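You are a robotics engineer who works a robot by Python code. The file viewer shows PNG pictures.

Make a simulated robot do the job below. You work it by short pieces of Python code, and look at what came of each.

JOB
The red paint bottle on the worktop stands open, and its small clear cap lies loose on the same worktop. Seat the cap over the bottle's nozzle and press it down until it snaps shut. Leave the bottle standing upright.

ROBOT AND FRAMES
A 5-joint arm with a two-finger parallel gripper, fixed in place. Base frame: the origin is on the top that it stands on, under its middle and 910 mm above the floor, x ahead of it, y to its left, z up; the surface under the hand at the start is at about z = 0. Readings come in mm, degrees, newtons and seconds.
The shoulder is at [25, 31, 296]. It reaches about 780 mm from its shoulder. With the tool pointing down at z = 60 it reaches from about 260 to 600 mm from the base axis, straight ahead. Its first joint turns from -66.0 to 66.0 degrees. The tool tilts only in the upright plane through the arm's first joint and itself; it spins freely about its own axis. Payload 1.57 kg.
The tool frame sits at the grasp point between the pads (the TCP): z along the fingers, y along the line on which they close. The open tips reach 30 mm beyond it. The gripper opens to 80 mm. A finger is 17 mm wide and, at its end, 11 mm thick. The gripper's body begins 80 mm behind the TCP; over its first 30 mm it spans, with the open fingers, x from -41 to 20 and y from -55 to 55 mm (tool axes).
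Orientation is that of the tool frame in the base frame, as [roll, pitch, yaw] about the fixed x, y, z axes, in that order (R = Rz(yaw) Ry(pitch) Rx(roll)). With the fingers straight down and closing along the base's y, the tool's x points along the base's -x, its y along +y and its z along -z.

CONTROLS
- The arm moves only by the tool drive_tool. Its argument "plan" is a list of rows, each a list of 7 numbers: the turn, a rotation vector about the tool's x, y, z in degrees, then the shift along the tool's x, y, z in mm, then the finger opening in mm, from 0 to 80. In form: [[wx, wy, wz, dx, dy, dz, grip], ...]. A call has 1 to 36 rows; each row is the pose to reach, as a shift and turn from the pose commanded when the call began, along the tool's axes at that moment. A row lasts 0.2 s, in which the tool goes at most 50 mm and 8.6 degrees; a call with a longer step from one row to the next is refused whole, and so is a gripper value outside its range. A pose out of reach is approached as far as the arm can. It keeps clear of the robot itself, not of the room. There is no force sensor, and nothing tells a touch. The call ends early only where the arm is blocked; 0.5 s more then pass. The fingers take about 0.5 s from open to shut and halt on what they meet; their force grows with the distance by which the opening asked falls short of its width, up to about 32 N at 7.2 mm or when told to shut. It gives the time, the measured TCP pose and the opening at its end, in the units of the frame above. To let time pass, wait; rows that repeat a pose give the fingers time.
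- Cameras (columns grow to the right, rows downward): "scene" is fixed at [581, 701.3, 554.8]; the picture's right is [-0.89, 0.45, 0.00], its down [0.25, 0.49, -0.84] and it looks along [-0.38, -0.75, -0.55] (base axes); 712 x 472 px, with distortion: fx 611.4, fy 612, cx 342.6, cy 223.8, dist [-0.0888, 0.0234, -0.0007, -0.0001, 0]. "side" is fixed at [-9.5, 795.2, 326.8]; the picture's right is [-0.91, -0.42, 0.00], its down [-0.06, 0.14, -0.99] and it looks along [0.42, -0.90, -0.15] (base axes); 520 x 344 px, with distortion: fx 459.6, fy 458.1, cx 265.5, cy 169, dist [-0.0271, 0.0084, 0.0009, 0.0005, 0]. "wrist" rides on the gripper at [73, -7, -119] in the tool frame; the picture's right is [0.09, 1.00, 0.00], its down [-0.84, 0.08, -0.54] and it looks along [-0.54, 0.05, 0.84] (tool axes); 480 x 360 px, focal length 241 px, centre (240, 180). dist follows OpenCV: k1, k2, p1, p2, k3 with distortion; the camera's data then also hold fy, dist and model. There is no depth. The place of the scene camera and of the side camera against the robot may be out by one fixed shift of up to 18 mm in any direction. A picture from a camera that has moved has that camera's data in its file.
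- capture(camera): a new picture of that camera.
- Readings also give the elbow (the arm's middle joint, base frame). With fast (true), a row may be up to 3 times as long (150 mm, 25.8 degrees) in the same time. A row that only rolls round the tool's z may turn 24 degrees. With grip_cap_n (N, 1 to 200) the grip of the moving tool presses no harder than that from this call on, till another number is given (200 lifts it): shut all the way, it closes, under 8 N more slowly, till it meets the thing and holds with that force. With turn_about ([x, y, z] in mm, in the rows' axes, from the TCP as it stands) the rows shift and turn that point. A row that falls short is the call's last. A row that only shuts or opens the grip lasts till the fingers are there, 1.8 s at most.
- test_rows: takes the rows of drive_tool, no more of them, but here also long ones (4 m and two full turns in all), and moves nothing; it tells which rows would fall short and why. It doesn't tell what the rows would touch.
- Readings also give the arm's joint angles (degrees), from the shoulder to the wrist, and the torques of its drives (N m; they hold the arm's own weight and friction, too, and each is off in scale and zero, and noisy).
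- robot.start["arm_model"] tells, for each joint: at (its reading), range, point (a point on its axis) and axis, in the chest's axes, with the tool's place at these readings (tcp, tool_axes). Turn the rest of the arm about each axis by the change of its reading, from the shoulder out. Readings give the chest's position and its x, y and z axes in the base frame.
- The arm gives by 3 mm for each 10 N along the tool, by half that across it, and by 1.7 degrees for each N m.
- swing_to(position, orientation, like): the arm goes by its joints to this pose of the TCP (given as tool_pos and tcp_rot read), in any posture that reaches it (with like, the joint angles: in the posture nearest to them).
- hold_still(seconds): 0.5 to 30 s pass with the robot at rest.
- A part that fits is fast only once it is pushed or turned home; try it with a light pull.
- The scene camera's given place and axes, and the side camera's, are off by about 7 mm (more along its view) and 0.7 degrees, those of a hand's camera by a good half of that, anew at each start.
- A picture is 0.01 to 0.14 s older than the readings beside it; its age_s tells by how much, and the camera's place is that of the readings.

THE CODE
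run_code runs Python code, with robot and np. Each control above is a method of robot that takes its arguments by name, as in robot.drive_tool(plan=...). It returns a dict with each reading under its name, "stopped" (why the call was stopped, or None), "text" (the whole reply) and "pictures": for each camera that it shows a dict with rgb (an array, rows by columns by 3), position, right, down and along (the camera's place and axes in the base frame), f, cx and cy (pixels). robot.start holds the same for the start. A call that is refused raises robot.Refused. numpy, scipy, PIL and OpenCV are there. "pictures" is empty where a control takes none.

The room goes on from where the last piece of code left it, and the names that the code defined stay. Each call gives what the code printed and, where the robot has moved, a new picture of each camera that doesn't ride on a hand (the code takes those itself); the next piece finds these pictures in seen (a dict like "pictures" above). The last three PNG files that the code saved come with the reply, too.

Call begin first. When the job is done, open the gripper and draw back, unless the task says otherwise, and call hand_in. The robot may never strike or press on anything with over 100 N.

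Request:
begin()

```text
The code runs in /workdir/runs/start0.
time: 0.0
tool_pos: [285.2, 360.2, 273.9]
tcp_rot: [180.0, -0.1, -179.9]
grip_width: 79.7
joint angles: [-51.6, 22.0, 0.0, 79.2, 0.0, 78.8, 51.6]
joint torques: [-0.21, -6.1, 0.87, -2.6, -0.03, 0.04, -0.03]
elbow: [97.1, 123.0, 526.3]
chest position: [0.5, 0.2, 295.9]
chest axes: [[1.0, 0.0, 0.0], [0.0, 1.0, 0.0], [0.0, 0.0, 1.0]]
at 0 s; pictures: scene, side
```

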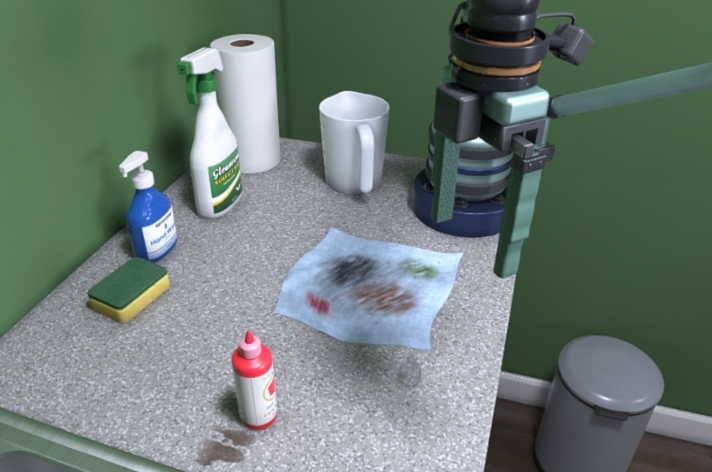

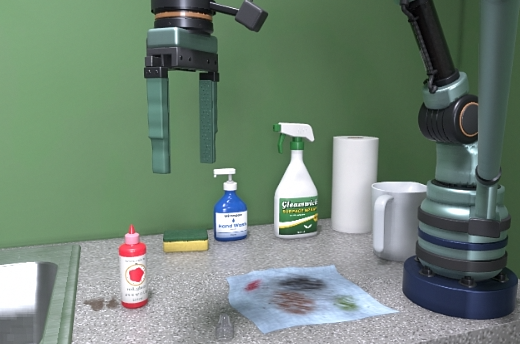

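```python
from PIL import Image
import cv2
print({k:v for k,v in robot.start.items() if k not in('pictures',)})
def save(im,name,box=None,s=1):
    im=Image.fromarray(im)
    if box: im=im.crop(box)
    im=im.resize((int(im.width*s),int(im.height*s)),Image.BICUBIC)
    im.save(name)
P=robot.start['pictures']
print({c:{k:v for k,v in p.items() if k!='rgb'} for c,p in P.items()})
r=robot.capture(camera='wrist')
w=r['pictures']['wrist']
print({k:v for k,v in w.items() if k!='rgb'})
save(w['rgb'],'w.png',s=2)
save(P['scene']['rgb'],'a.png',(200,300,460,460),4)
save(P['side']['rgb'],'b.png',(90,210,290,344),5)
```

```text
{'stopped': None, 'text': 'time: 0.0\ntool_pos: [285.2, 360.2, 273.9]\ntcp_rot: [180.0, -0.1, -179.9]\ngrip_width: 79.7\njoint angles: [-51.6, 22.0, 0.0, 79.2, 0.0, 78.8, 51.6]\njoint torques: [-0.21, -6.1, 0.87, -2.6, -0.03, 0.04, -0.03]\nelbow: [97.1, 123.0, 526.3]\nchest position: [0.5, 0.2, 295.9]\nchest axes: [[1.0, 0.0, 0.0], [0.0, 1.0, 0.0], [0.0, 0.0, 1.0]]', 'time': 0.0, 'tool_pos': [285.2, 360.2, 273.9], 'tcp_rot': [180.0, -0.1, -179.9], 'grip_width': 79.7, 'joint angles': [-51.6, 22.0, 0.0, 79.2, 0.0, 78.8, 51.6], 'joint torques': [-0.21, -6.1, 0.87, -2.6, -0.03, 0.04, -0.03], 'elbow': [97.1, 123.0, 526.3], 'chest position': [0.5, 0.2, 295.9], 'chest axes': [[1.0, 0.0, 0.0], [0.0, 1.0, 0.0], [0.0, 0.0, 1.0]], 'arm_model': {'at': [-51.57, 22.0, 0.0, 79.24, -0.01, 78.75, 51.56], 'range': [[-64.0, 64.0], [-84.0, 118.0], [0.0, 0.0], [2.0, 147.0], [0.0, 0.0], [-107.0, 124.0], [-172.0, 172.0]], 'point': [[0.0, 0.0, -106.0], [24.9, 31.3, 0.0], [42.9, 54.0, 71.7], [98.6, 124.2, 229.9], [160.5, 202.2, 234.4], [285.9, 360.2, 194.4], [285.9, 360.2, 134.4]], 'axis': [[0.0, 0.0, -1.0], [-0.7833, 0.6216, 0.0], [0.0, 0.0, 0.0], [-0.7833, 0.6216, 0.0], [0.0, 0.0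, 0.0], [-0.7833, 0.6216, 0.0], [0.0001, 0.0001, -1.0]], 'slides': [False, False, False, False, False, False, False], 'tcp': [285.9, 360.2, -20.6], 'tool_axes': [[-1.0, -0.0001, -0.0001], [-0.0001, 1.0, 0.0001], [0.0001, 0.0001, -1.0]]}}
{'scene': {'position': array([581. , 701.3, 554.8]), 'right': array([-0.8925,  0.4511,  0.    ]), 'down': array([ 0.246 ,  0.4868, -0.8382]), 'along': array([-0.3781, -0.748 , -0.5454]), 'f': 611.4, 'cx': 342.6, 'cy': 223.8, 'fy': 612.0, 'dist': array([-0.0888,  0.0234, -0.0007, -0.0001,  0.    ]), 'model': 'radial', 'age_s': 0.114}, 'wrist': {'position': array([211.5, 352.8, 394.6]), 'right': array([-9.220e-02,  9.957e-01, -9.000e-04]), 'down': array([0.837 , 0.078 , 0.5416]), 'along': array([ 0.5393,  0.0492, -0.8406]), 'f': 240.9, 'cx': 240.0, 'cy': 180.0, 'age_s': 0.114}, 'side': {'position': array([ -9.5, 795.2, 326.8]), 'right': array([-0.9068, -0.4216,  0.    ]), 'down': array([-0.0638,  0.1371, -0.9885]), 'along': array([ 0.4167, -0.8964, -0.1512]), 'f': 459.6, 'cx': 265.5, 'cy': 169.0, 'fy': 458.1, 'dist': array([-0.0271,  0.0084,  0.0009,  0.0005,  0.    ]), 'model': 'radial', 'age_s': 0.113}}
{'position': array([211.5, 352.8, 394.6]), 'right': array([-9.220e-02,  9.957e-01, -9.000e-04]), 'down': array([0.837 , 0.078 , 0.5416]), 'along': array([ 0.5393,  0.0492, -0.8406]), 'f': 240.9, 'cx': 240.0, 'cy': 180.0, 'age_s': 0.114}
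at 0 s; pictures: w.png, a.png, b.png
```

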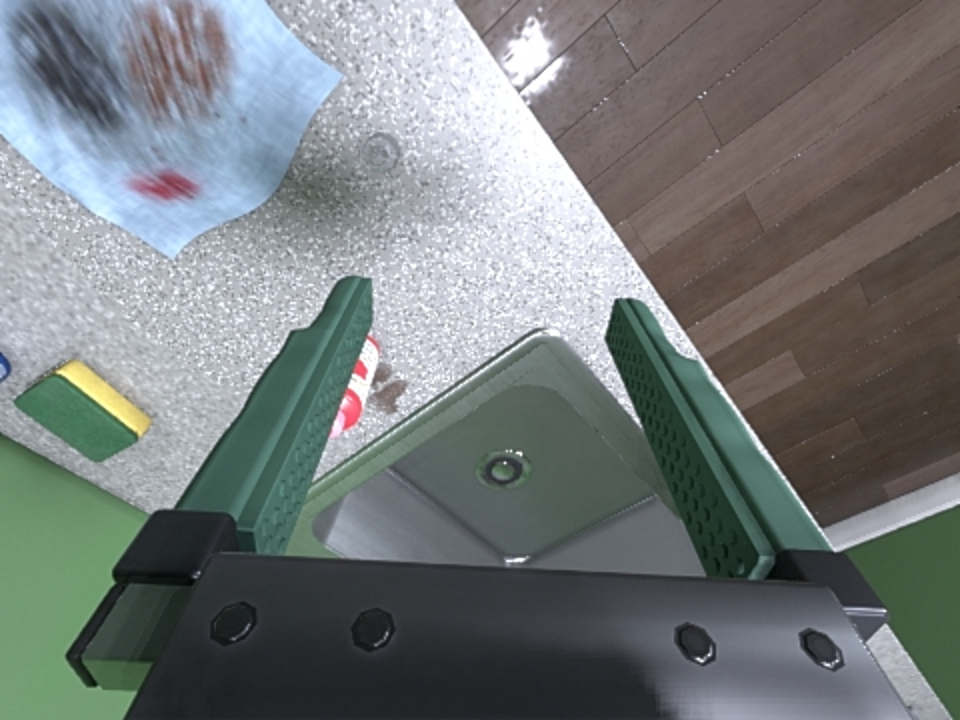

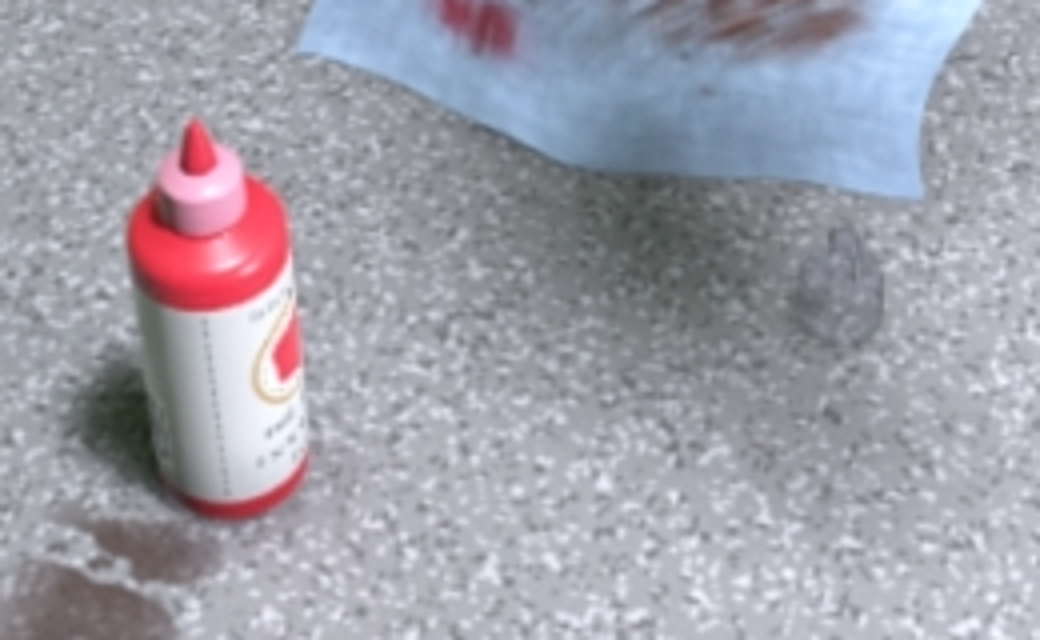

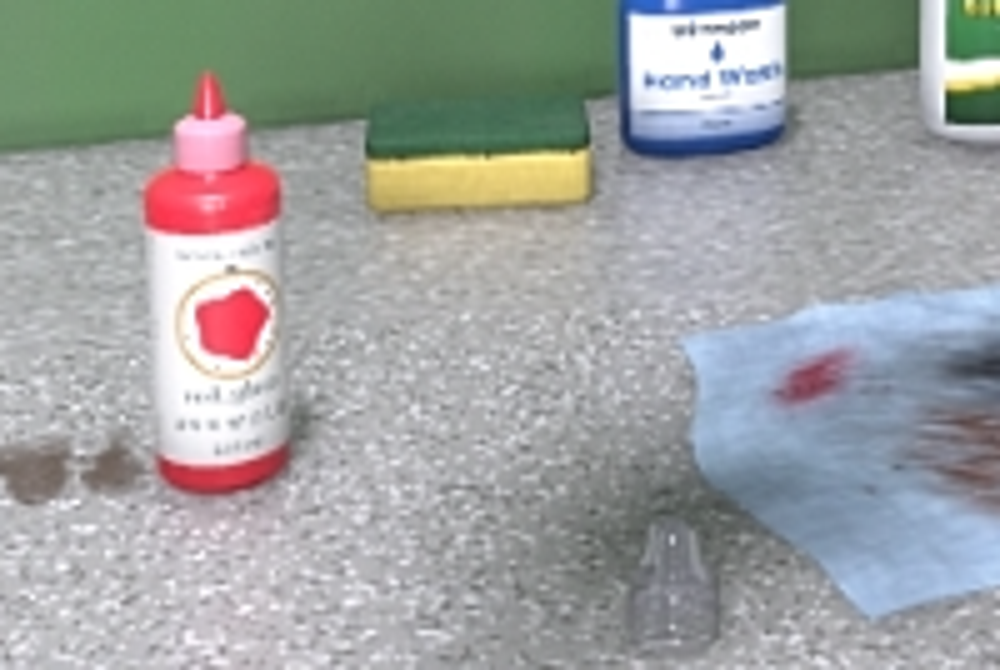

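```python
from scipy.spatial.transform import Rotation as Rot
def ray(p,u,v):
    fy=p.get('fy',p['f'])
    K=np.array([[p['f'],0,p['cx']],[0,fy,p['cy']],[0,0,1.]])
    d=np.array(p.get('dist',np.zeros(5)),float)
    x,y=cv2.undistortPoints(np.array([[[u,v]]],float),K,d)[0,0]
    D=x*np.array(p['right'])+y*np.array(p['down'])+np.array(p['along'])
    return np.array(p['position'],float),D/np.linalg.norm(D)
def proj(p,X):
    X=np.atleast_2d(X)-np.array(p['position'])
    C=np.stack([X@p['right'],X@p['down'],X@p['along']],1)
    fy=p.get('fy',p['f'])
    K=np.array([[p['f'],0,p['cx']],[0,fy,p['cy']],[0,0,1.]])
    d=np.array(p.get('dist',np.zeros(5)),float)
    return cv2.projectPoints(C,np.zeros(3),np.zeros(3),K,d)[0][:,0]
def onz(p,u,v,z=0):
    o,d=ray(p,u,v); return o+d*(z-o[2])/d[2]
def tri(rs):
    A=np.zeros((3,3));b=np.zeros(3)
    for o,d in rs:
        M=np.eye(3)-np.outer(d,d);A+=M;b+=M@o
    X=np.linalg.solve(A,b)
    return X,[round(float(np.linalg.norm(np.cross(X-o,d))),2) for o,d in rs]
sc,sd=P['scene'],P['side']
print('tip',tri([ray(sc,200+195/4,300+118/4),ray(sd,90+208/5,210+70/5)]))
print('collar top',tri([ray(sc,200+200/4,300+170/4),ray(sd,90+210/5,210+122/5)]))
print('base',tri([ray(sc,200+232/4,300+470/4),ray(sd,90+224/5,210+468/5)]))
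print('captop',tri([ray(sc,200+845/4,300+238/4),ray(sd,90+672/5,210+525/5),ray(w,380/2,150/2)]))
print('capbase',tri([ray(sc,200+838/4,300+315/4),ray(sd,90+672/5,210+635/5)]), onz(w,381/2,151/2,10))
```

```text
tip (array([463.08738809, 262.51855777, 138.59978414]), [2.08, 2.08])
collar top (array([463.35692387, 262.73703064, 121.77372675]), [1.73, 1.73])
base (array([464.47456158, 262.80058366,   7.99957338]), [1.54, 1.54])
captop (array([281.28955176, 289.53083176,  38.51398185]), [2.83, 4.87, 5.66])
capbase (array([284.93624197, 290.81360111,   8.22618407]), [2.47, 2.47]) [281.29987601 285.12152207  10.        ]
at 0 s; pictures: none, as the robot has not moved
```

```python
R0=np.diag([-1.,1,-1])
def Rpsi(psi): return Rot.from_euler('z',psi,degrees=True).as_matrix()@R0
cmd={'p':np.array([285.9,360.2,275.3]),'R':Rpsi(0),'g':80.}
last={}
def Rof(r): return Rot.from_euler('xyz',r['tcp_rot'],degrees=True).as_matrix()
def go(p=None,psi=None,g=None,R=None,step=25,astep=7,hold=1,quiet=False,**kw):
    p=cmd['p'] if p is None else np.array(p,float)
    if R is None: R=cmd['R'] if psi is None else Rpsi(psi)
    g=cmd['g'] if g is None else g
    d=cmd['R'].T@(p-cmd['p']); w=Rot.from_matrix(cmd['R'].T@R).as_rotvec(degrees=True)
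    n=int(max(1,np.ceil(np.linalg.norm(d)/step),np.ceil(np.linalg.norm(w)/astep)))
    rows=[[*(w*i/n),*(d*i/n),g] for i in range(1,n+1)]
    rows+= [rows[-1]]*hold
    rows=[[float(x) for x in r] for r in rows]
    r=robot.drive_tool(plan=rows,**kw)
    cmd.update(p=p.copy(),R=R,g=g)
    last.clear();last.update(r)
    if not quiet or r['stopped']: print('cmd',np.round(p,1),'->',r['tool_pos'],r['tcp_rot'],'g',r['grip_width'],'stop',r['stopped'],'tq',r['joint torques'])
    return r
views=[]
def snap(cam='wrist'):
    r=robot.capture(camera=cam)
    p=dict(r['pictures'][cam]); p['tp']=np.array(r.get('tool_pos',last.get('tool_pos'))); p['tR']=Rof(r if 'tcp_rot' in r else last); p['g']=r.get('grip_width')
    p['cam']=cam
    views.append(p); return p
r=go([300,300,220],psi=0); print(r['text']); a=snap()
go([320,290,200],psi=50); b=snap()
go([350,290,200],psi=102); c=snap()
go([300,290,120],psi=102); d=snap()
im=np.vstack([np.hstack([a['rgb'],b['rgb']]),np.hstack([c['rgb'],d['rgb']])])
save(im,'w.png',s=1.5)
```

```text
cmd [300. 300. 220.] -> [300.8, 300.5, 219.1] [179.9, 0.0, -179.9] g 79.7 stop None tq [-0.02, -5.25, 0.43, -2.68, -0.01, 0.08, -0.08]
time: 1.3
tool_pos: [300.8, 300.5, 219.1]
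tcp_rot: [179.9, 0.0, -179.9]
grip_width: 79.7
joint angles: [-45.0, 17.1, 0.0, 96.9, 0.0, 66.0, 45.0]
joint torques: [-0.02, -5.25, 0.43, -2.68, -0.01, 0.08, -0.08]
elbow: [99.7, 98.4, 536.2]
joints allow a turn about the tool's z of: [120.0, -210.0]
chest position: [0.5, 0.2, 295.9]
chest axes: [[1.0, 0.0, 0.0], [0.0, 1.0, 0.0], [0.0, 0.0, 1.0]]
cmd [320. 290. 200.] -> [319.8, 288.7, 200.3] [-180.0, 0.0, -129.8] g 79.7 stop None tq [-0.6, -5.36, 0.68, -2.41, -0.03, -0.09, 0.01]
cmd [350. 290. 200.] -> [349.8, 289.1, 202.3] [179.9, -0.1, -77.8] g 79.7 stop None tq [-0.08, -5.84, 0.75, -2.74, -0.03, 0.07, -0.07]
cmd [300. 290. 120.] -> [297.6, 288.7, 119.0] [180.0, 0.0, -77.8] g 79.7 stop None tq [0.0, -6.3, 0.68, -2.28, 0.02, 0.05, -0.02]
at 7 s; pictures: scene, side, w.png
```

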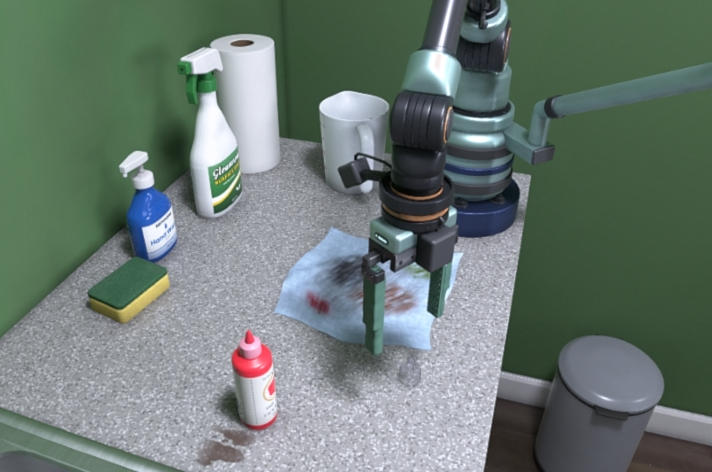

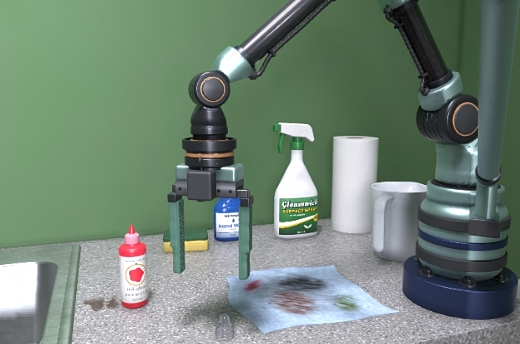

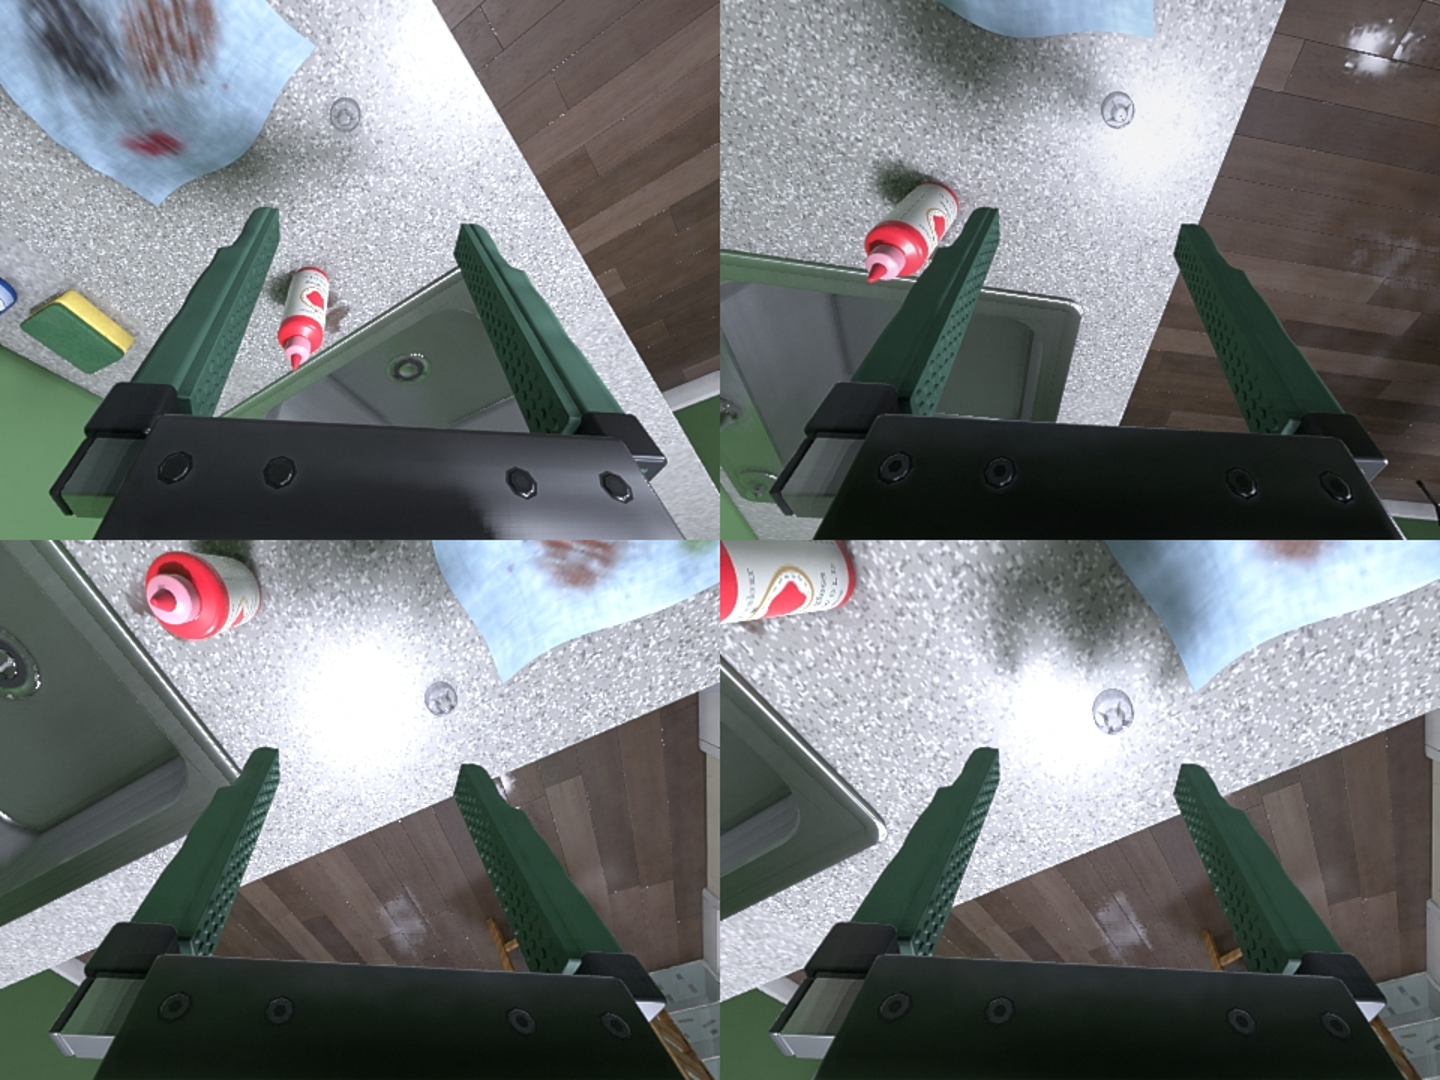

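```python
go([320,290,210],psi=102)
go([440,290,210],psi=102); e=snap()
go([463,262,195],psi=102); f=snap()
go([463,262,195],psi=30); g_=snap()
go([463,262,195],psi=-50); h=snap()
go([463,262,195],psi=-125); i_=snap()
go([380,280,200],psi=-110); j_=snap()
im=np.vstack([np.hstack([e['rgb'],f['rgb']]),np.hstack([g_['rgb'],h['rgb']]),np.hstack([i_['rgb'],j_['rgb']])])
save(im,'w.png',s=1.5)
```

```text
cmd [320. 290. 210.] -> [320.2, 289.5, 209.0] [180.0, 0.0, -77.8] g 79.7 stop None tq [-0.28, -5.04, 0.81, -2.69, 0.01, 0.11, 0.03]
cmd [440. 290. 210.] -> [440.8, 290.5, 209.0] [179.8, 0.0, -77.8] g 79.7 stop None tq [-0.19, -8.28, 0.62, -2.48, 0.0, -0.06, -0.05]
cmd [463. 262. 195.] -> [461.2, 262.1, 194.3] [179.9, 0.1, -77.8] g 79.7 stop None tq [0.14, -7.53, 0.52, -2.94, 0.01, 0.06, -0.12]
cmd [463. 262. 195.] -> [462.2, 262.9, 194.2] [-179.9, -0.1, -150.0] g 79.7 stop None tq [-0.32, -8.14, 0.79, -2.8, 0.02, -0.05, -0.11]
cmd [463. 262. 195.] -> [462.6, 261.9, 195.5] [-179.8, -0.1, 130.1] g 79.7 stop None tq [-0.02, -8.11, 0.61, -2.91, -0.02, -0.02, -0.01]
cmd [463. 262. 195.] -> [464.2, 262.1, 195.4] [-179.9, 0.0, 54.8] g 79.7 stop None tq [-0.23, -8.33, 0.69, -2.68, -0.01, -0.06, 0.0]
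cmd [380. 280. 200.] -> [381.2, 280.8, 199.6] [-180.0, 0.1, 69.9] g 79.7 stop None tq [-0.68, -7.17, 0.5, -2.3, 0.0, -0.1, -0.08]
at 20 s; pictures: scene, side, w.png
```

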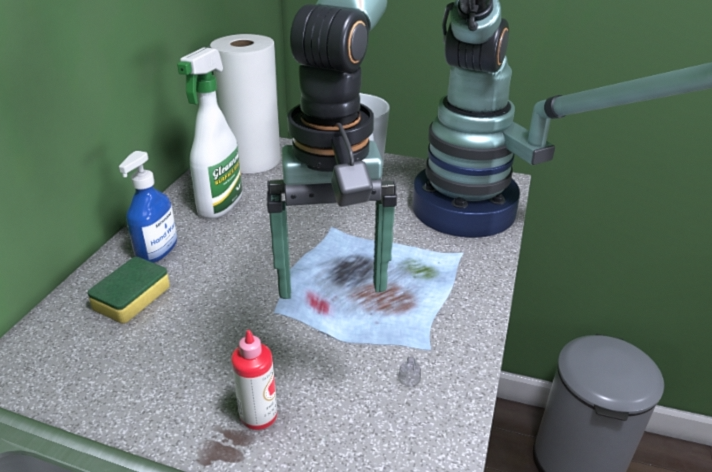

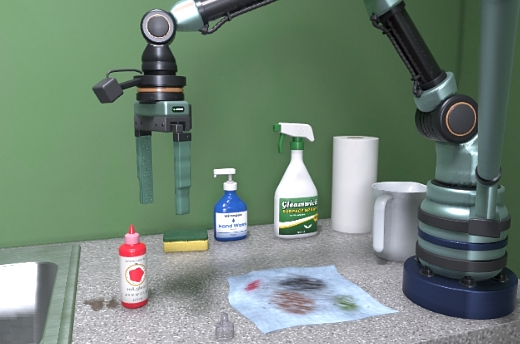

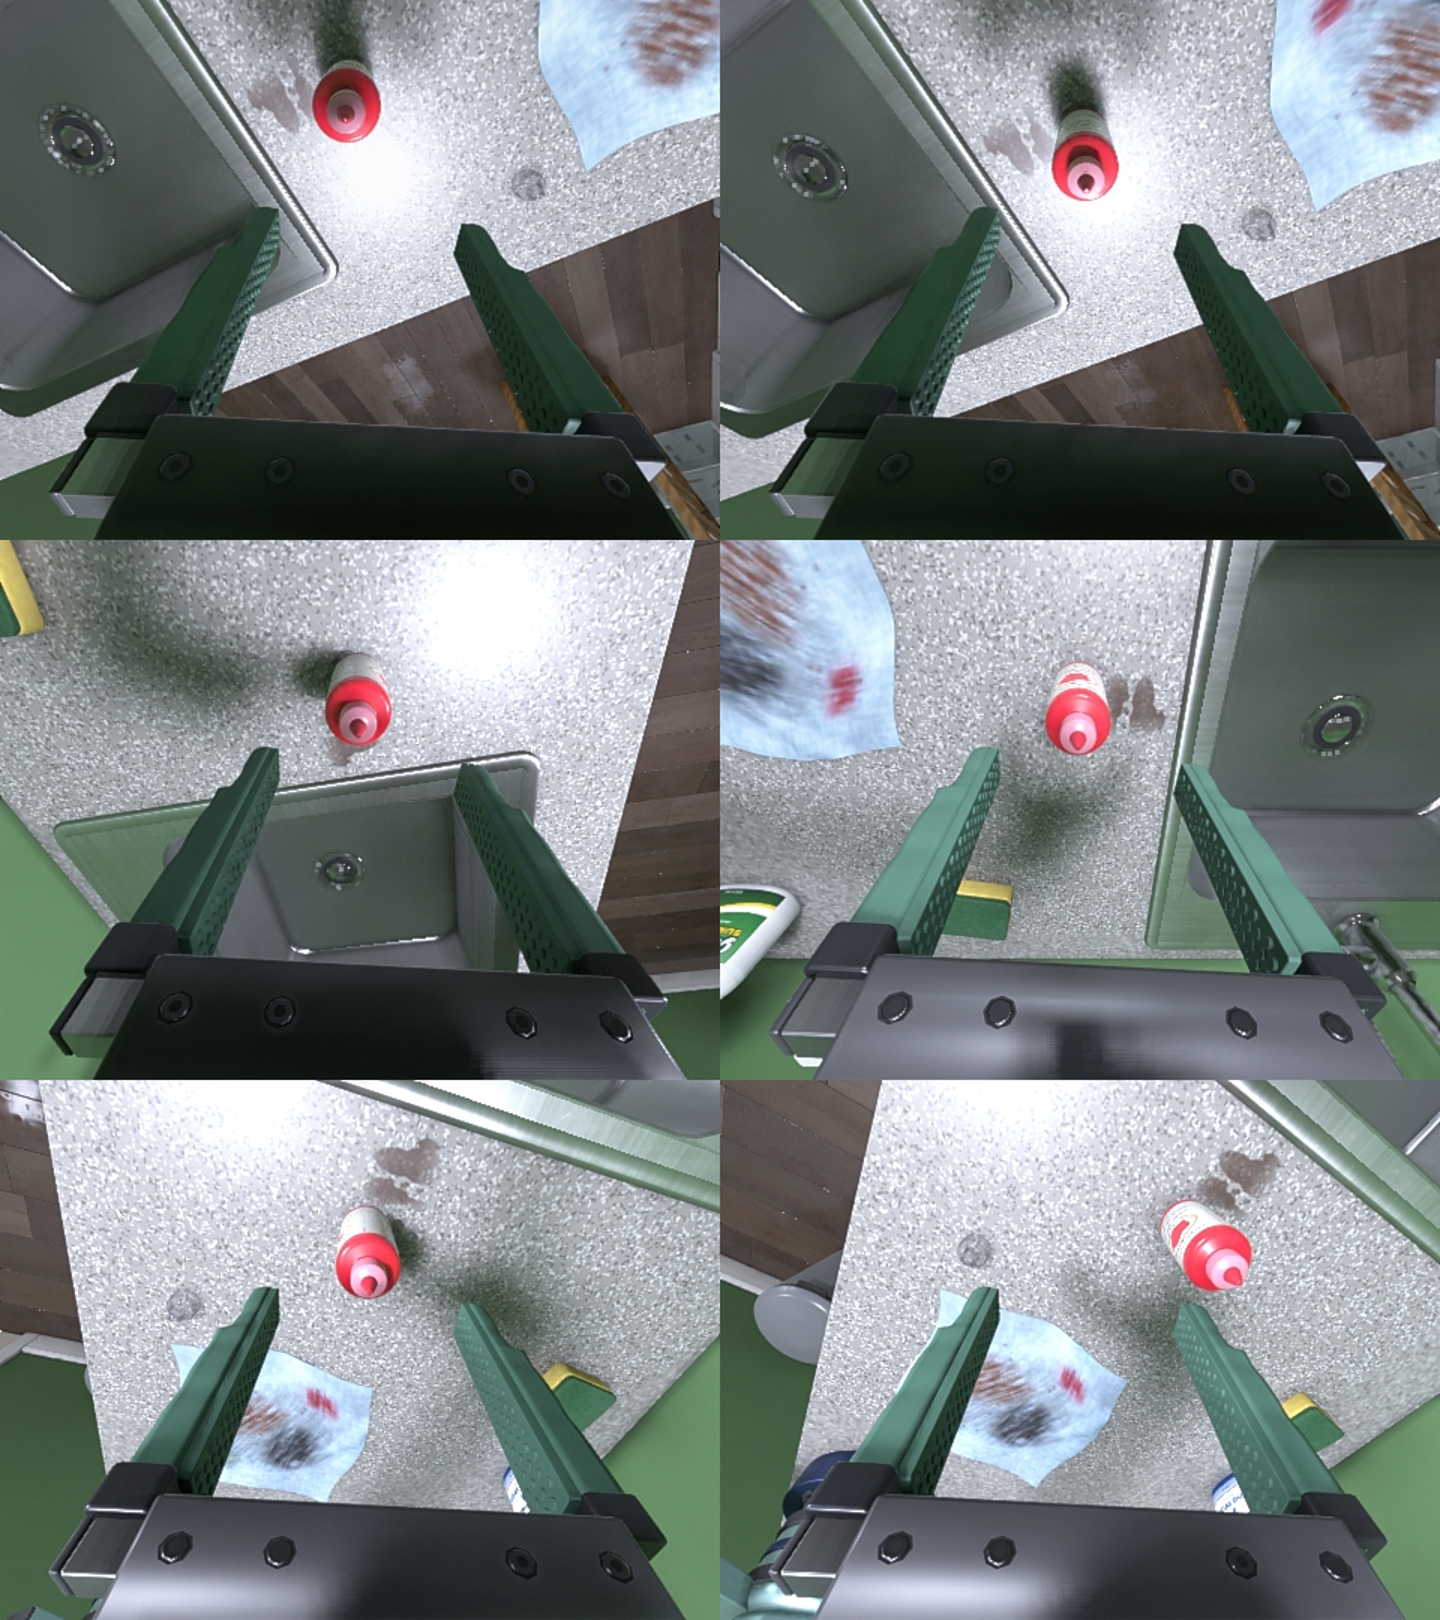

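```python
from PIL import ImageDraw
cps=[([300,300,220],0),([320,290,200],50),([350,290,200],102),([300,290,120],102),([440,290,210],102),([463,262,195],102),([463,262,195],30),([463,262,195],-50),([463,262,195],-125),([380,280,200],-110)]
for v,(p,ps) in zip(views,cps): v['cp']=np.array(p,float); v['cR']=Rpsi(ps)
def snap(cam='wrist'):
    r=robot.capture(camera=cam)
    p=dict(r['pictures'][cam]); p['tp']=np.array(r.get('tool_pos',last.get('tool_pos'))); p['tR']=Rof(r if 'tcp_rot' in r else last); p['g']=r.get('grip_width')
    p['cam']=cam; p['cp']=cmd['p'].copy(); p['cR']=cmd['R'].copy()
    views.append(p); return p
def crop(im,u,v,h=24,s=8,grid=10):
    u0,v0=int(round(u))-h,int(round(v))-h
    I=Image.fromarray(im).crop((u0,v0,u0+2*h,v0+2*h)).resize((2*h*s,2*h*s),Image.BICUBIC)
    D=ImageDraw.Draw(I)
    if grid:
      for k in range(2*h):
        if (u0+k)%grid==0: D.line([((k+.5)*s,0),((k+.5)*s,8)],fill='yellow'); D.text(((k+.5)*s+2,8),str(u0+k),fill='yellow')
        if (v0+k)%grid==0: D.line([(0,(k+.5)*s),(8,(k+.5)*s)],fill='yellow'); D.text((10,(k+.5)*s-4),str(v0+k),fill='yellow')
    return I,(u0,v0)
def sheet(ims,n,name):
    w=max(i.width for i in ims);h=max(i.height for i in ims)
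    S=Image.new('RGB',(w*n,h*((len(ims)+n-1)//n)))
    for k,i in enumerate(ims): S.paste(i,((k%n)*w,(k//n)*h))
    S.save(name)
ims=[]
for k,v in enumerate(views):
    if k==3: continue
    uv=proj(v,[463,262,115])[0]
    I,o=crop(v['rgb'],*uv,h=28,s=8); ims.append(I); print(k,o)
sheet(ims,3,'w.png')
for v in views: print(np.round(v['tR'].T@(v['position']-v['tp']),2),np.round(v['tR'].T@v['right'],4),np.round(v['tR'].T@v['along'],4), np.round(v['tp']-v['cp'],1))
```

```text
0 (171, 208)
1 (80, 154)
2 (77, 17)
4 (195, 53)
5 (210, 98)
6 (209, 101)
7 (212, 99)
8 (212, 101)
9 (308, 93)
[  73.51   -6.86 -119.71] [ 9.160e-02  9.958e-01 -2.000e-04] [-0.5414  0.05    0.8394] [ 0.8  0.5 -0.9]
[  74.4    -6.93 -118.1 ] [0.094  0.9956 0.001 ] [-0.5391  0.05    0.8407] [-0.2 -1.3  0.3]
[  72.66   -6.54 -116.18] [0.0935 0.9956 0.0017] [-0.5424  0.0496  0.8386] [-0.2 -0.9  2.3]
[  73.39   -8.18 -118.1 ] [8.970e-02 9.959e-01 2.000e-04] [-0.54    0.0486  0.8402] [-2.4 -1.3 -1. ]
[  72.81   -6.04 -119.02] [ 9.160e-02  9.958e-01 -6.000e-04] [-0.5381  0.05    0.8414] [ 0.8  0.5 -1. ]
[  73.19   -6.12 -119.14] [0.0927 0.9957 0.0024] [-0.5372  0.048   0.8421] [-1.8  0.1 -0.7]
[  74.73   -5.68 -118.96] [ 0.0931  0.9957 -0.0021] [-0.5399  0.0524  0.8402] [-0.8  0.9 -0.8]
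[  73.67   -6.92 -118.05] [ 0.0915  0.9958 -0.0024] [-0.5411  0.0517  0.8394] [-0.4 -0.1  0.5]
[  74.78   -8.17 -118.39] [ 0.0911  0.9959 -0.0018] [-0.5412  0.0511  0.8394] [1.2 0.1 0.4]
[  72.9    -6.52 -119.53] [0.0934 0.9957 0.    ] [-0.5392  0.0505  0.8407] [ 1.2  0.8 -0.4]
at 20 s; pictures: w.png
```

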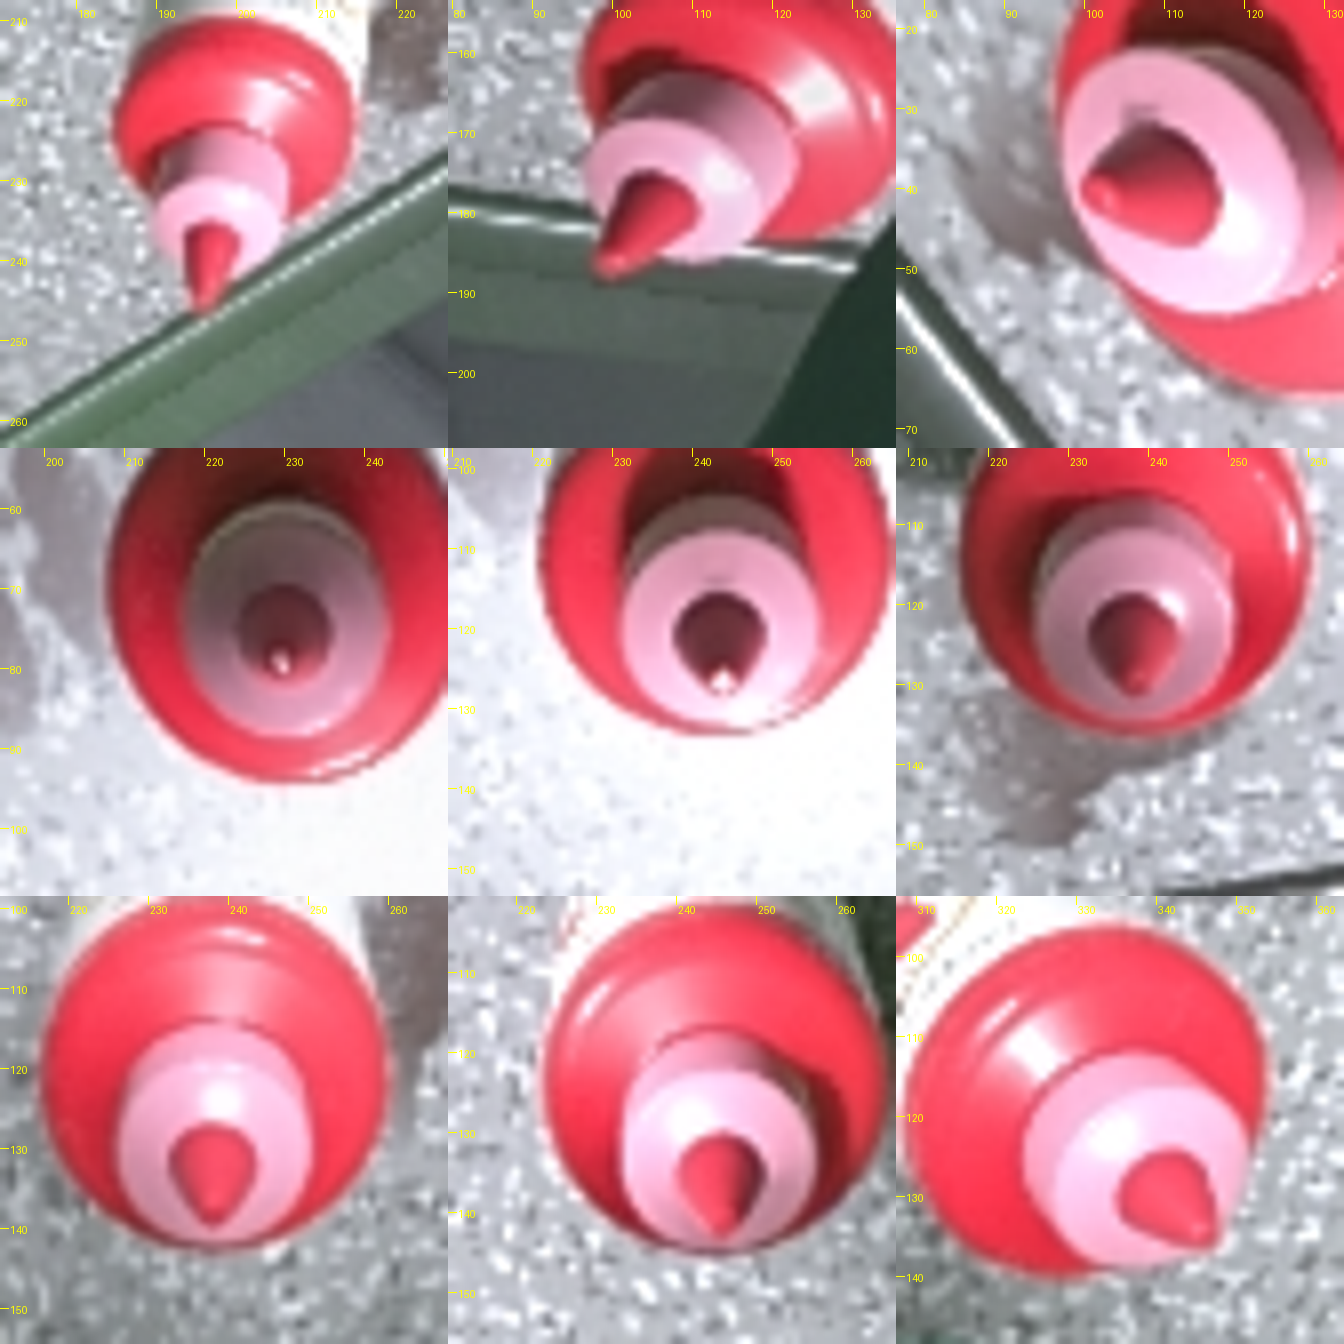

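```python
for v in views: print(np.round(v['cR'].T@(v['position']-v['cp']),2),np.round(v['cR'].T@v['right'],4),np.round(v['cR'].T@v['along'],4))
ims=[];org={}
for k,v in enumerate(views):
    if k in(6,7): continue
    uv=proj(v,[282,287,12])[0]
    I,o=crop(v['rgb'],*uv,h=22,s=10); ims.append(I); print(k,o); org[k]=o
sheet(ims,3,'w.png')
```

```text
[  72.7   -6.7 -118.8] [ 0.0933  0.9956 -0.0019] [-0.5413  0.0524  0.8393]
[  75.5    -7.87 -118.4 ] [0.0975 0.9953 0.001 ] [-0.539   0.0519  0.8407]
[  73.28   -6.61 -118.6 ] [ 9.700e-02  9.953e-01 -2.000e-04] [-0.5407  0.0529  0.8395]
[  74.13   -5.81 -117.1 ] [9.310e-02 9.956e-01 2.000e-04] [-0.5398  0.0505  0.8402]
[  72.46   -7.6  -118.  ] [ 0.0951  0.9954 -0.0041] [-0.538   0.0549  0.8412]
[  72.9    -4.85 -118.3 ] [9.620e-02 9.953e-01 8.000e-04] [-0.5384  0.0514  0.8411]
[  74.76   -4.29 -118.3 ] [ 9.310e-02  9.957e-01 -5.000e-04] [-0.5384  0.0509  0.8412]
[  73.63   -7.01 -118.7 ] [9.320e-02 9.957e-01 9.000e-04] [-0.5395  0.0498  0.8405]
[  75.58   -6.78 -118.8 ] [ 8.760e-02  9.962e-01 -1.000e-04] [-0.5413  0.0477  0.8395]
[  74.28   -5.54 -119.  ] [9.160e-02 9.958e-01 2.000e-04] [-0.5408  0.0495  0.8398]
0 (208, 53)
1 (244, 55)
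2 (269, 87)
3 (236, 98)
4 (328, 105)
5 (335, 132)
8 (95, 127)
9 (142, 88)
at 20 s; pictures: w.png
```

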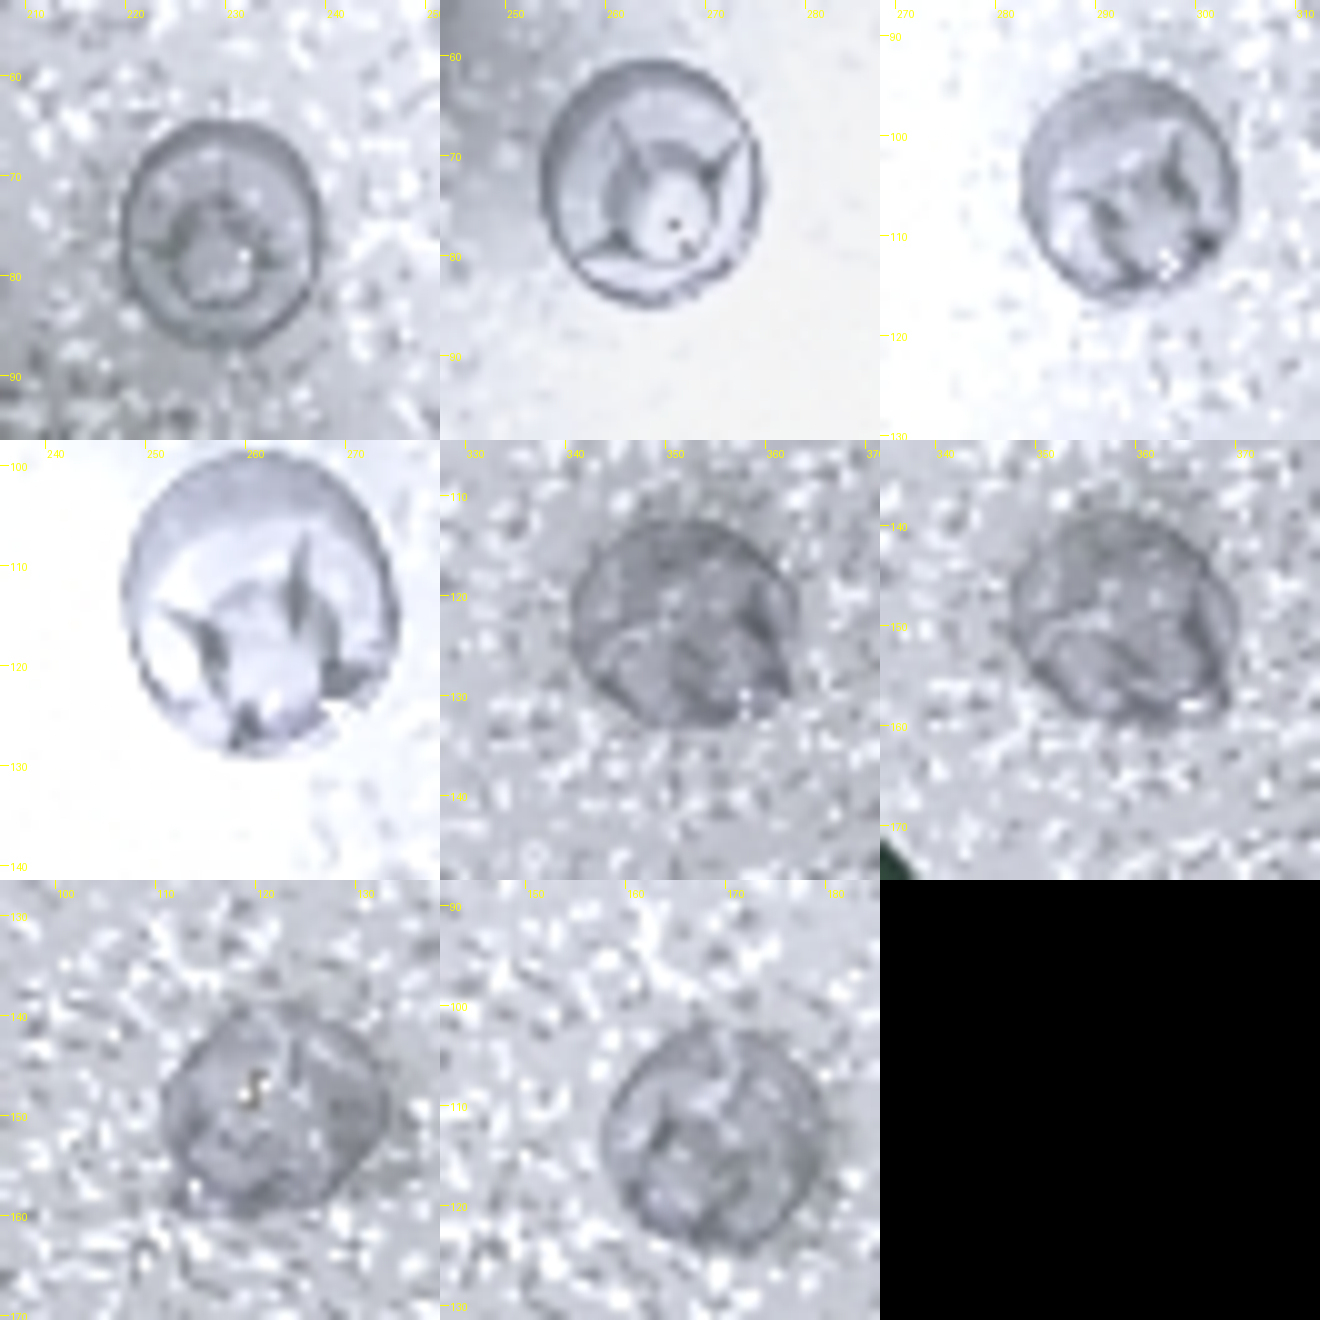

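```python
from scipy.optimize import least_squares
orgb={0:(171,208),1:(80,154),2:(77,17),4:(195,53),5:(210,98),6:(209,101),7:(212,99),8:(212,101),9:(308,93)}
fb={0:((212,237),(204,303)),1:((657,213),(610,264)),2:((1168,186),(1100,193)),4:((285,629),(282,662)),5:((720,636),(722,682)),6:((1134,637),(1138,682)),7:((213,1166),(213,1210)),8:((722,1172),(722,1227)),9:((1164,1196),(1204,1236))}
fc={0:(221,234),1:(652,184),2:(1130,187),3:(260,603),4:(684,622),5:(1124,617),8:(277,1112),9:(714,1137)}
obs=[]
for k,(b1,b2) in fb.items():
    for n,b in((0,b1),(1,b2)): obs.append((k,n,orgb[k][0]+(b[0]%448)/8-.5,orgb[k][1]+(b[1]%448)/8-.5))
for k,b in fc.items(): obs.append((k,2,org[k][0]+(b[0]%440)/10-.5,org[k][1]+(b[1]%440)/10-.5))
t0=np.mean([v['tR'].T@(v['position']-v['tp']) for v in views],0)
C0=Rot.from_matrix([v['tR'].T@np.stack([v['right'],v['down'],v['along']],1) for v in views]).mean().as_matrix()
def wcam(v,he,dp=np.zeros(6)):
    R=Rot.from_rotvec(dp[3:],degrees=True).as_matrix()@v['cR']
    C=R@C0@Rot.from_rotvec(he[3:6],degrees=True).as_matrix()
    return dict(position=v['cp']+dp[:3]+R@(t0+he[:3]),right=C[:,0],down=C[:,1],along=C[:,2],f=240.9,cx=239.5,cy=179.5)
def pj(c,X):
    X=np.atleast_2d(X)-c['position']; z=X@c['along']
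    return np.stack([c['cx']+c['f']*(X@c['right'])/z,c['cy']+c['f']*(X@c['down'])/z],1)
def res(x):
    he=x[:6]; B=x[6:10]; pts=[[B[0],B[1],B[2]],[B[0],B[1],B[3]],x[10:13]]
    r=[]
    cs=[wcam(v,he) for v in views[:10]]
    for k,n,u,v in obs: r+=list((pj(cs[k],pts[n])[0]-[u,v])/0.4)
    r+=list(he[:3]/4)+list(he[3:]/0.4)
    return np.array(r)
s=least_squares(res,[0]*6+[463,262,115,132,282,287,9])
print(np.round(s.x,2)); print(np.round(np.sqrt(np.diag(np.linalg.inv(s.jac.T@s.jac))),2))
for o,r_ in zip(obs,s.fun.reshape(-1,2)): print(o[:2],np.round(r_*.4,2),end='; ')
he=s.x[:6]
```

```text
[ 6.4000e-01 -3.7000e+00  0.0000e+00  1.7000e-01  5.0000e-02  2.9000e-01
  4.6254e+02  2.5584e+02  1.1558e+02  1.2839e+02  2.8228e+02  2.8294e+02
  5.0500e+00]
[0.4  0.34 4.   0.11 0.07 0.07 0.11 0.11 4.02 4.02 0.28 0.22 4.1 ]
(0, 0) [-0.01  0.69]; (0, 1) [-0.49  0.02]; (1, 0) [-0.01 -1.76]; (1, 1) [-0.39 -0.91]; (2, 0) [-0.55  0.26]; (2, 1) [-0.46  0.36]; (4, 0) [-0.8   1.26]; (4, 1) [-0.95  0.08]; (5, 0) [2.42 1.03]; (5, 1) [2.59 0.69]; (6, 0) [-0.63  0.01]; (6, 1) [-1.17 -0.11]; (7, 0) [-0.36  0.72]; (7, 1) [-0.4   1.09]; (8, 0) [ 0.47 -0.36]; (8, 1) [ 0.89 -1.31]; (9, 0) [-0.52 -1.38]; (9, 1) [-0.07 -0.85]; (0, 2) [0.03 0.45]; (1, 2) [-0.54 -0.93]; (2, 2) [-0.21  0.67]; (3, 2) [0.51 0.09]; (4, 2) [-0.37  0.23]; (5, 2) [0.6  0.35]; (8, 2) [ 0.37 -0.47]; (9, 2) [ 0.17 -0.15];
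at 20 s; pictures: none, as the robot has not moved
```

```python
def campose(v):
    C=np.stack([v['right'],v['down'],v['along']],1); R=C@C0.T
    return v['position']-R@t0,R
def wcam(v,he,dp=np.zeros(6),mode='avg'):
    if mode=='cmd': p,R=v['cp'],v['cR']
    elif mode=='meas': p,R=v['tp'],v['tR']
    elif mode=='cam': p,R=campose(v)
    else:
        p2,R2=campose(v); p=(p2+v['tp'])/2; R=Rot.from_matrix([R2,v['tR']]).mean().as_matrix()
    R=Rot.from_rotvec(dp[3:],degrees=True).as_matrix()@R
    C=R@C0@Rot.from_rotvec(he[3:6],degrees=True).as_matrix()
    return dict(position=p+dp[:3]+R@(t0+he[:3]),right=C[:,0],down=C[:,1],along=C[:,2],f=240.9,cx=239.5,cy=179.5)
np.set_printoptions(suppress=True,linewidth=160)
for mode in('cmd','meas','cam','avg'):
    def res(x):
        he=x[:6]; B=x[6:10]; pts=[[B[0],B[1],B[2]],[B[0],B[1],B[3]],x[10:13]]
        r=[]
        cs=[wcam(v,he,mode=mode) for v in views[:10]]
        for k,n,u,v in obs: r+=list((pj(cs[k],pts[n])[0]-[u,v])/0.4)
        r+=list(he[:3]/4)+list(he[3:]/0.4)
        return np.array(r)
    s=least_squares(res,[0]*6+[463,262,115,132,282,287,9])
    print(mode,np.round(s.x,2),np.sqrt(np.mean(s.fun[:-6]**2))*.4)
    print(np.round(s.fun[:36].reshape(-1,2,2).mean(1)*.4,1).tolist())
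```

```text
cmd [  0.64  -3.7    0.     0.17   0.05   0.29 462.54 255.84 115.58 128.39 282.28 282.94   5.05] 0.8252287998153168
[[-0.3, 0.4], [-0.2, -1.3], [-0.5, 0.3], [-0.9, 0.7], [2.5, 0.9], [-0.9, -0.1], [-0.4, 0.9], [0.7, -0.8], [-0.3, -1.1]]
meas [ -0.09  -3.84   0.13   0.09  -0.01   0.28 462.29 256.12 117.51 130.22 282.43 282.82   6.62] 0.649864053344766
[[-0.8, 0.7], [0.3, -0.6], [-0.1, 0.3], [0.6, 0.1], [1.1, 0.3], [-1.3, 0.3], [0.8, 0.4], [-0.2, -0.6], [-0.1, -0.6]]
cam [ -0.96  -4.13  -2.85   0.34   0.07   0.16 461.72 256.65 120.38 133.1  282.71 282.56   8.91] 0.938391309950855
[[-0.3, -0.2], [0.9, 0.3], [-0.7, -1.6], [0.5, 0.4], [1.5, 1.3], [-2.1, 1.1], [0.7, -0.5], [0.3, 0.4], [-1.2, -1.5]]
avg [ -0.56  -3.98  -0.4    0.22   0.03   0.22 462.   256.39 118.   130.72 282.58 282.68   6.82] 0.6949292149540395
[[-0.6, 0.3], [0.6, -0.2], [-0.4, -0.6], [0.6, 0.2], [1.3, 0.8], [-1.7, 0.7], [0.7, -0.0], [0.0, -0.1], [-0.7, -1.0]]
at 20 s; pictures: none, as the robot has not moved
```

```python
he=np.array([-0.1,-3.85,0,0.1,0,0.28])
go([282.4,282.8,170],psi=-5)
go([282.4,282.8,130],psi=102,g=50)
go([282.4,282.8,80],step=15,hold=3)
def look(X,name='w.png',hs=(45,35,60),draw=None):
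    out=[snap(c) for c in('scene','side','wrist')]
    ims=[]
    for p,h in zip(out,hs):
        uv=proj(p,X)[0] if p['cam']!='wrist' else pj(wcam(p,he),X)[0]
        s=int(round(300/h))
        I,o=crop(p['rgb'],*uv,h=h,s=s); ims.append(I); print(p['cam'],len(views)-3+len(ims)-1,'origin',o,'scale',s)
    sheet(ims,3,name)
    return out
o=look([282,286,35],hs=(50,50,60))
```

```text
cmd [282.4 282.8 170. ] -> [283.4, 281.8, 170.9] [179.8, 0.2, 175.1] g 79.7 stop None tq [0.45, -4.89, 0.71, -2.33, -0.01, -0.07, -0.05]
cmd [282.4 282.8 130. ] -> [283.5, 282.1, 131.6] [179.9, -0.1, -78.0] g 50.1 stop None tq [-0.31, -5.34, 0.74, -2.52, 0.01, 0.06, -0.02]
cmd [282.4 282.8  80. ] -> [281.2, 282.6, 81.1] [179.7, -0.2, -78.3] g 50.1 stop None tq [-0.11, -6.1, 0.51, -2.09, -0.01, 0.01, -0.08]
scene 10 origin (361, 311) scale 6
side 11 origin (179, 266) scale 6
wrist 12 origin (183, 87) scale 5
at 28 s; pictures: scene, side, w.png
```

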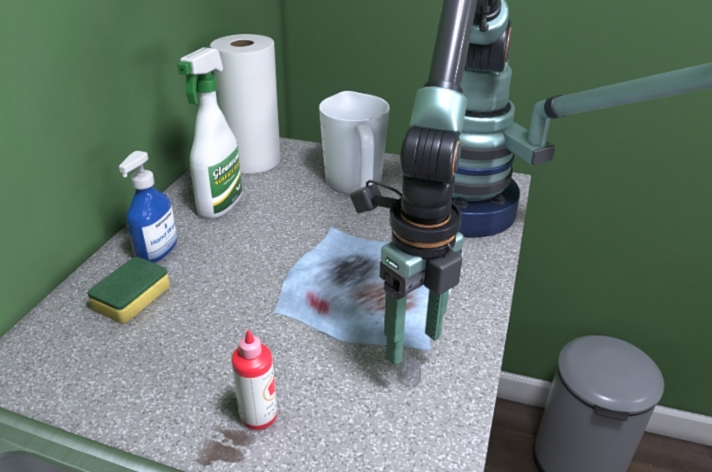

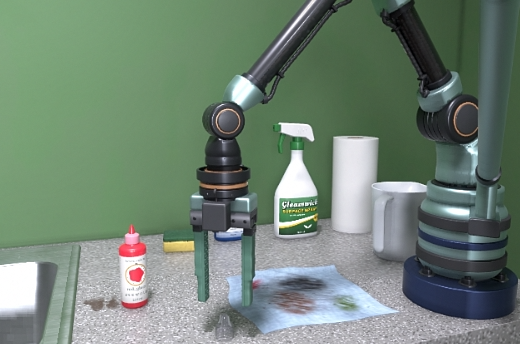

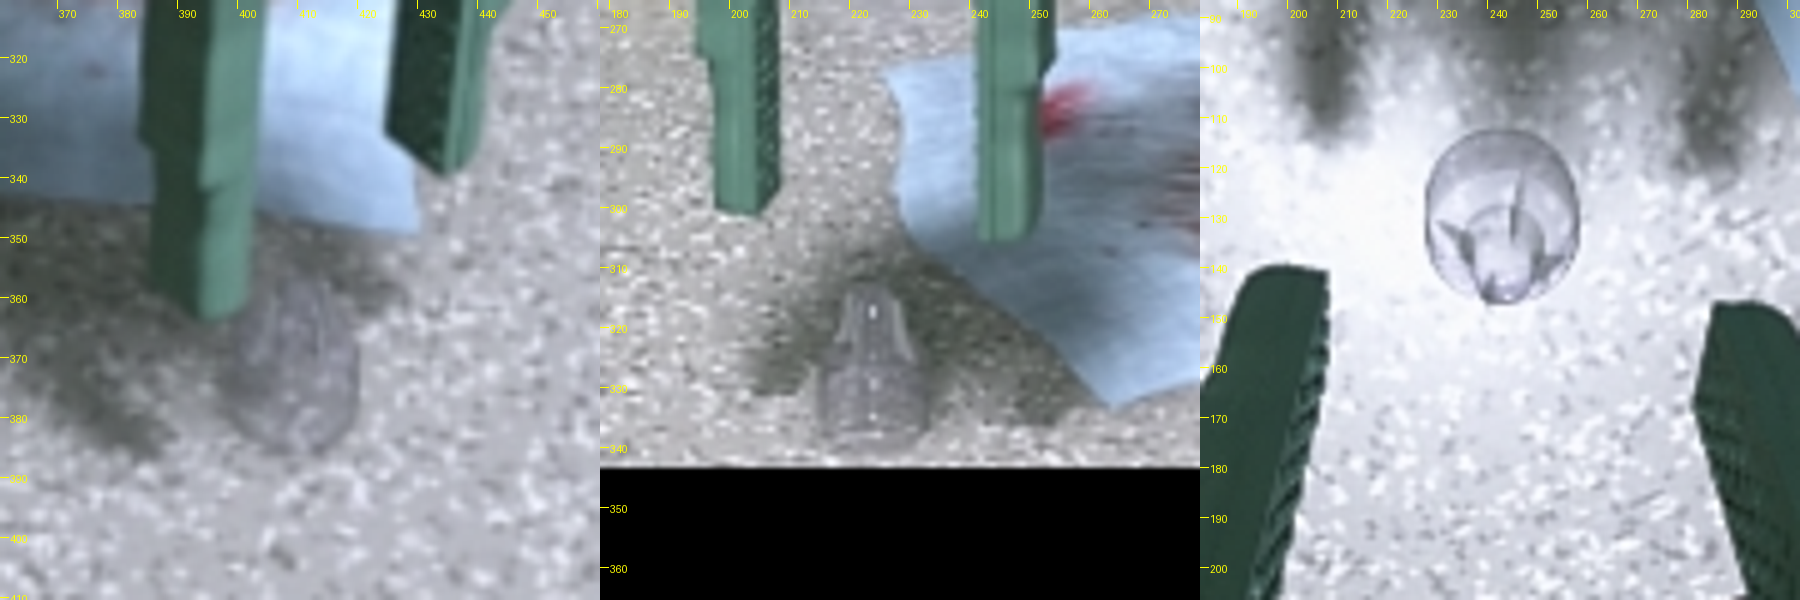

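```python
def circ(c,r,n=40):
    a=np.linspace(0,2*np.pi,n+1); return np.array(c)+np.stack([r*np.cos(a),r*np.sin(a),0*a],1)
def tips(p,R,g):
    out=[]
    for s in(-1,1):
        q=np.array([[8.5,s*g/2,30],[-8.5,s*g/2,30],[-8.5,s*(g/2+11),30],[8.5,s*(g/2+11),30],[8.5,s*g/2,30]])
        out.append(p+q@R.T)
    return out
off={'scene':np.zeros(3),'side':np.zeros(3)}
def P_(p,X,mode='avg'):
    return pj(wcam(p,he,mode=mode),X) if p['cam']=='wrist' else proj(p,np.array(X)+off[p['cam']])
def over(p,X,polys,h,s,mode='avg'):
    I,o=crop(p['rgb'],*P_(p,X,mode)[0],h=h,s=s); D=ImageDraw.Draw(I)
    for q in polys:
        uv=(P_(p,q,mode)-o+.5)*s; D.line([tuple(x) for x in uv],fill='cyan')
    return I
wv=views[12]
c=wcam(wv,he,mode='cmd')
cp=[282.4,282.8]
polys=tips(wv['cp'],wv['cR'],50)+[circ(cp+[0],12),circ(cp+[17],12),circ(cp+[33],4)]
sheet([over(views[10],cp+[35],polys,45,7),over(views[11],cp+[35],polys,45,7),over(wv,cp+[35],polys,63,5,'cmd')],3,'w.png')
```

```text
at 28 s; pictures: w.png
```

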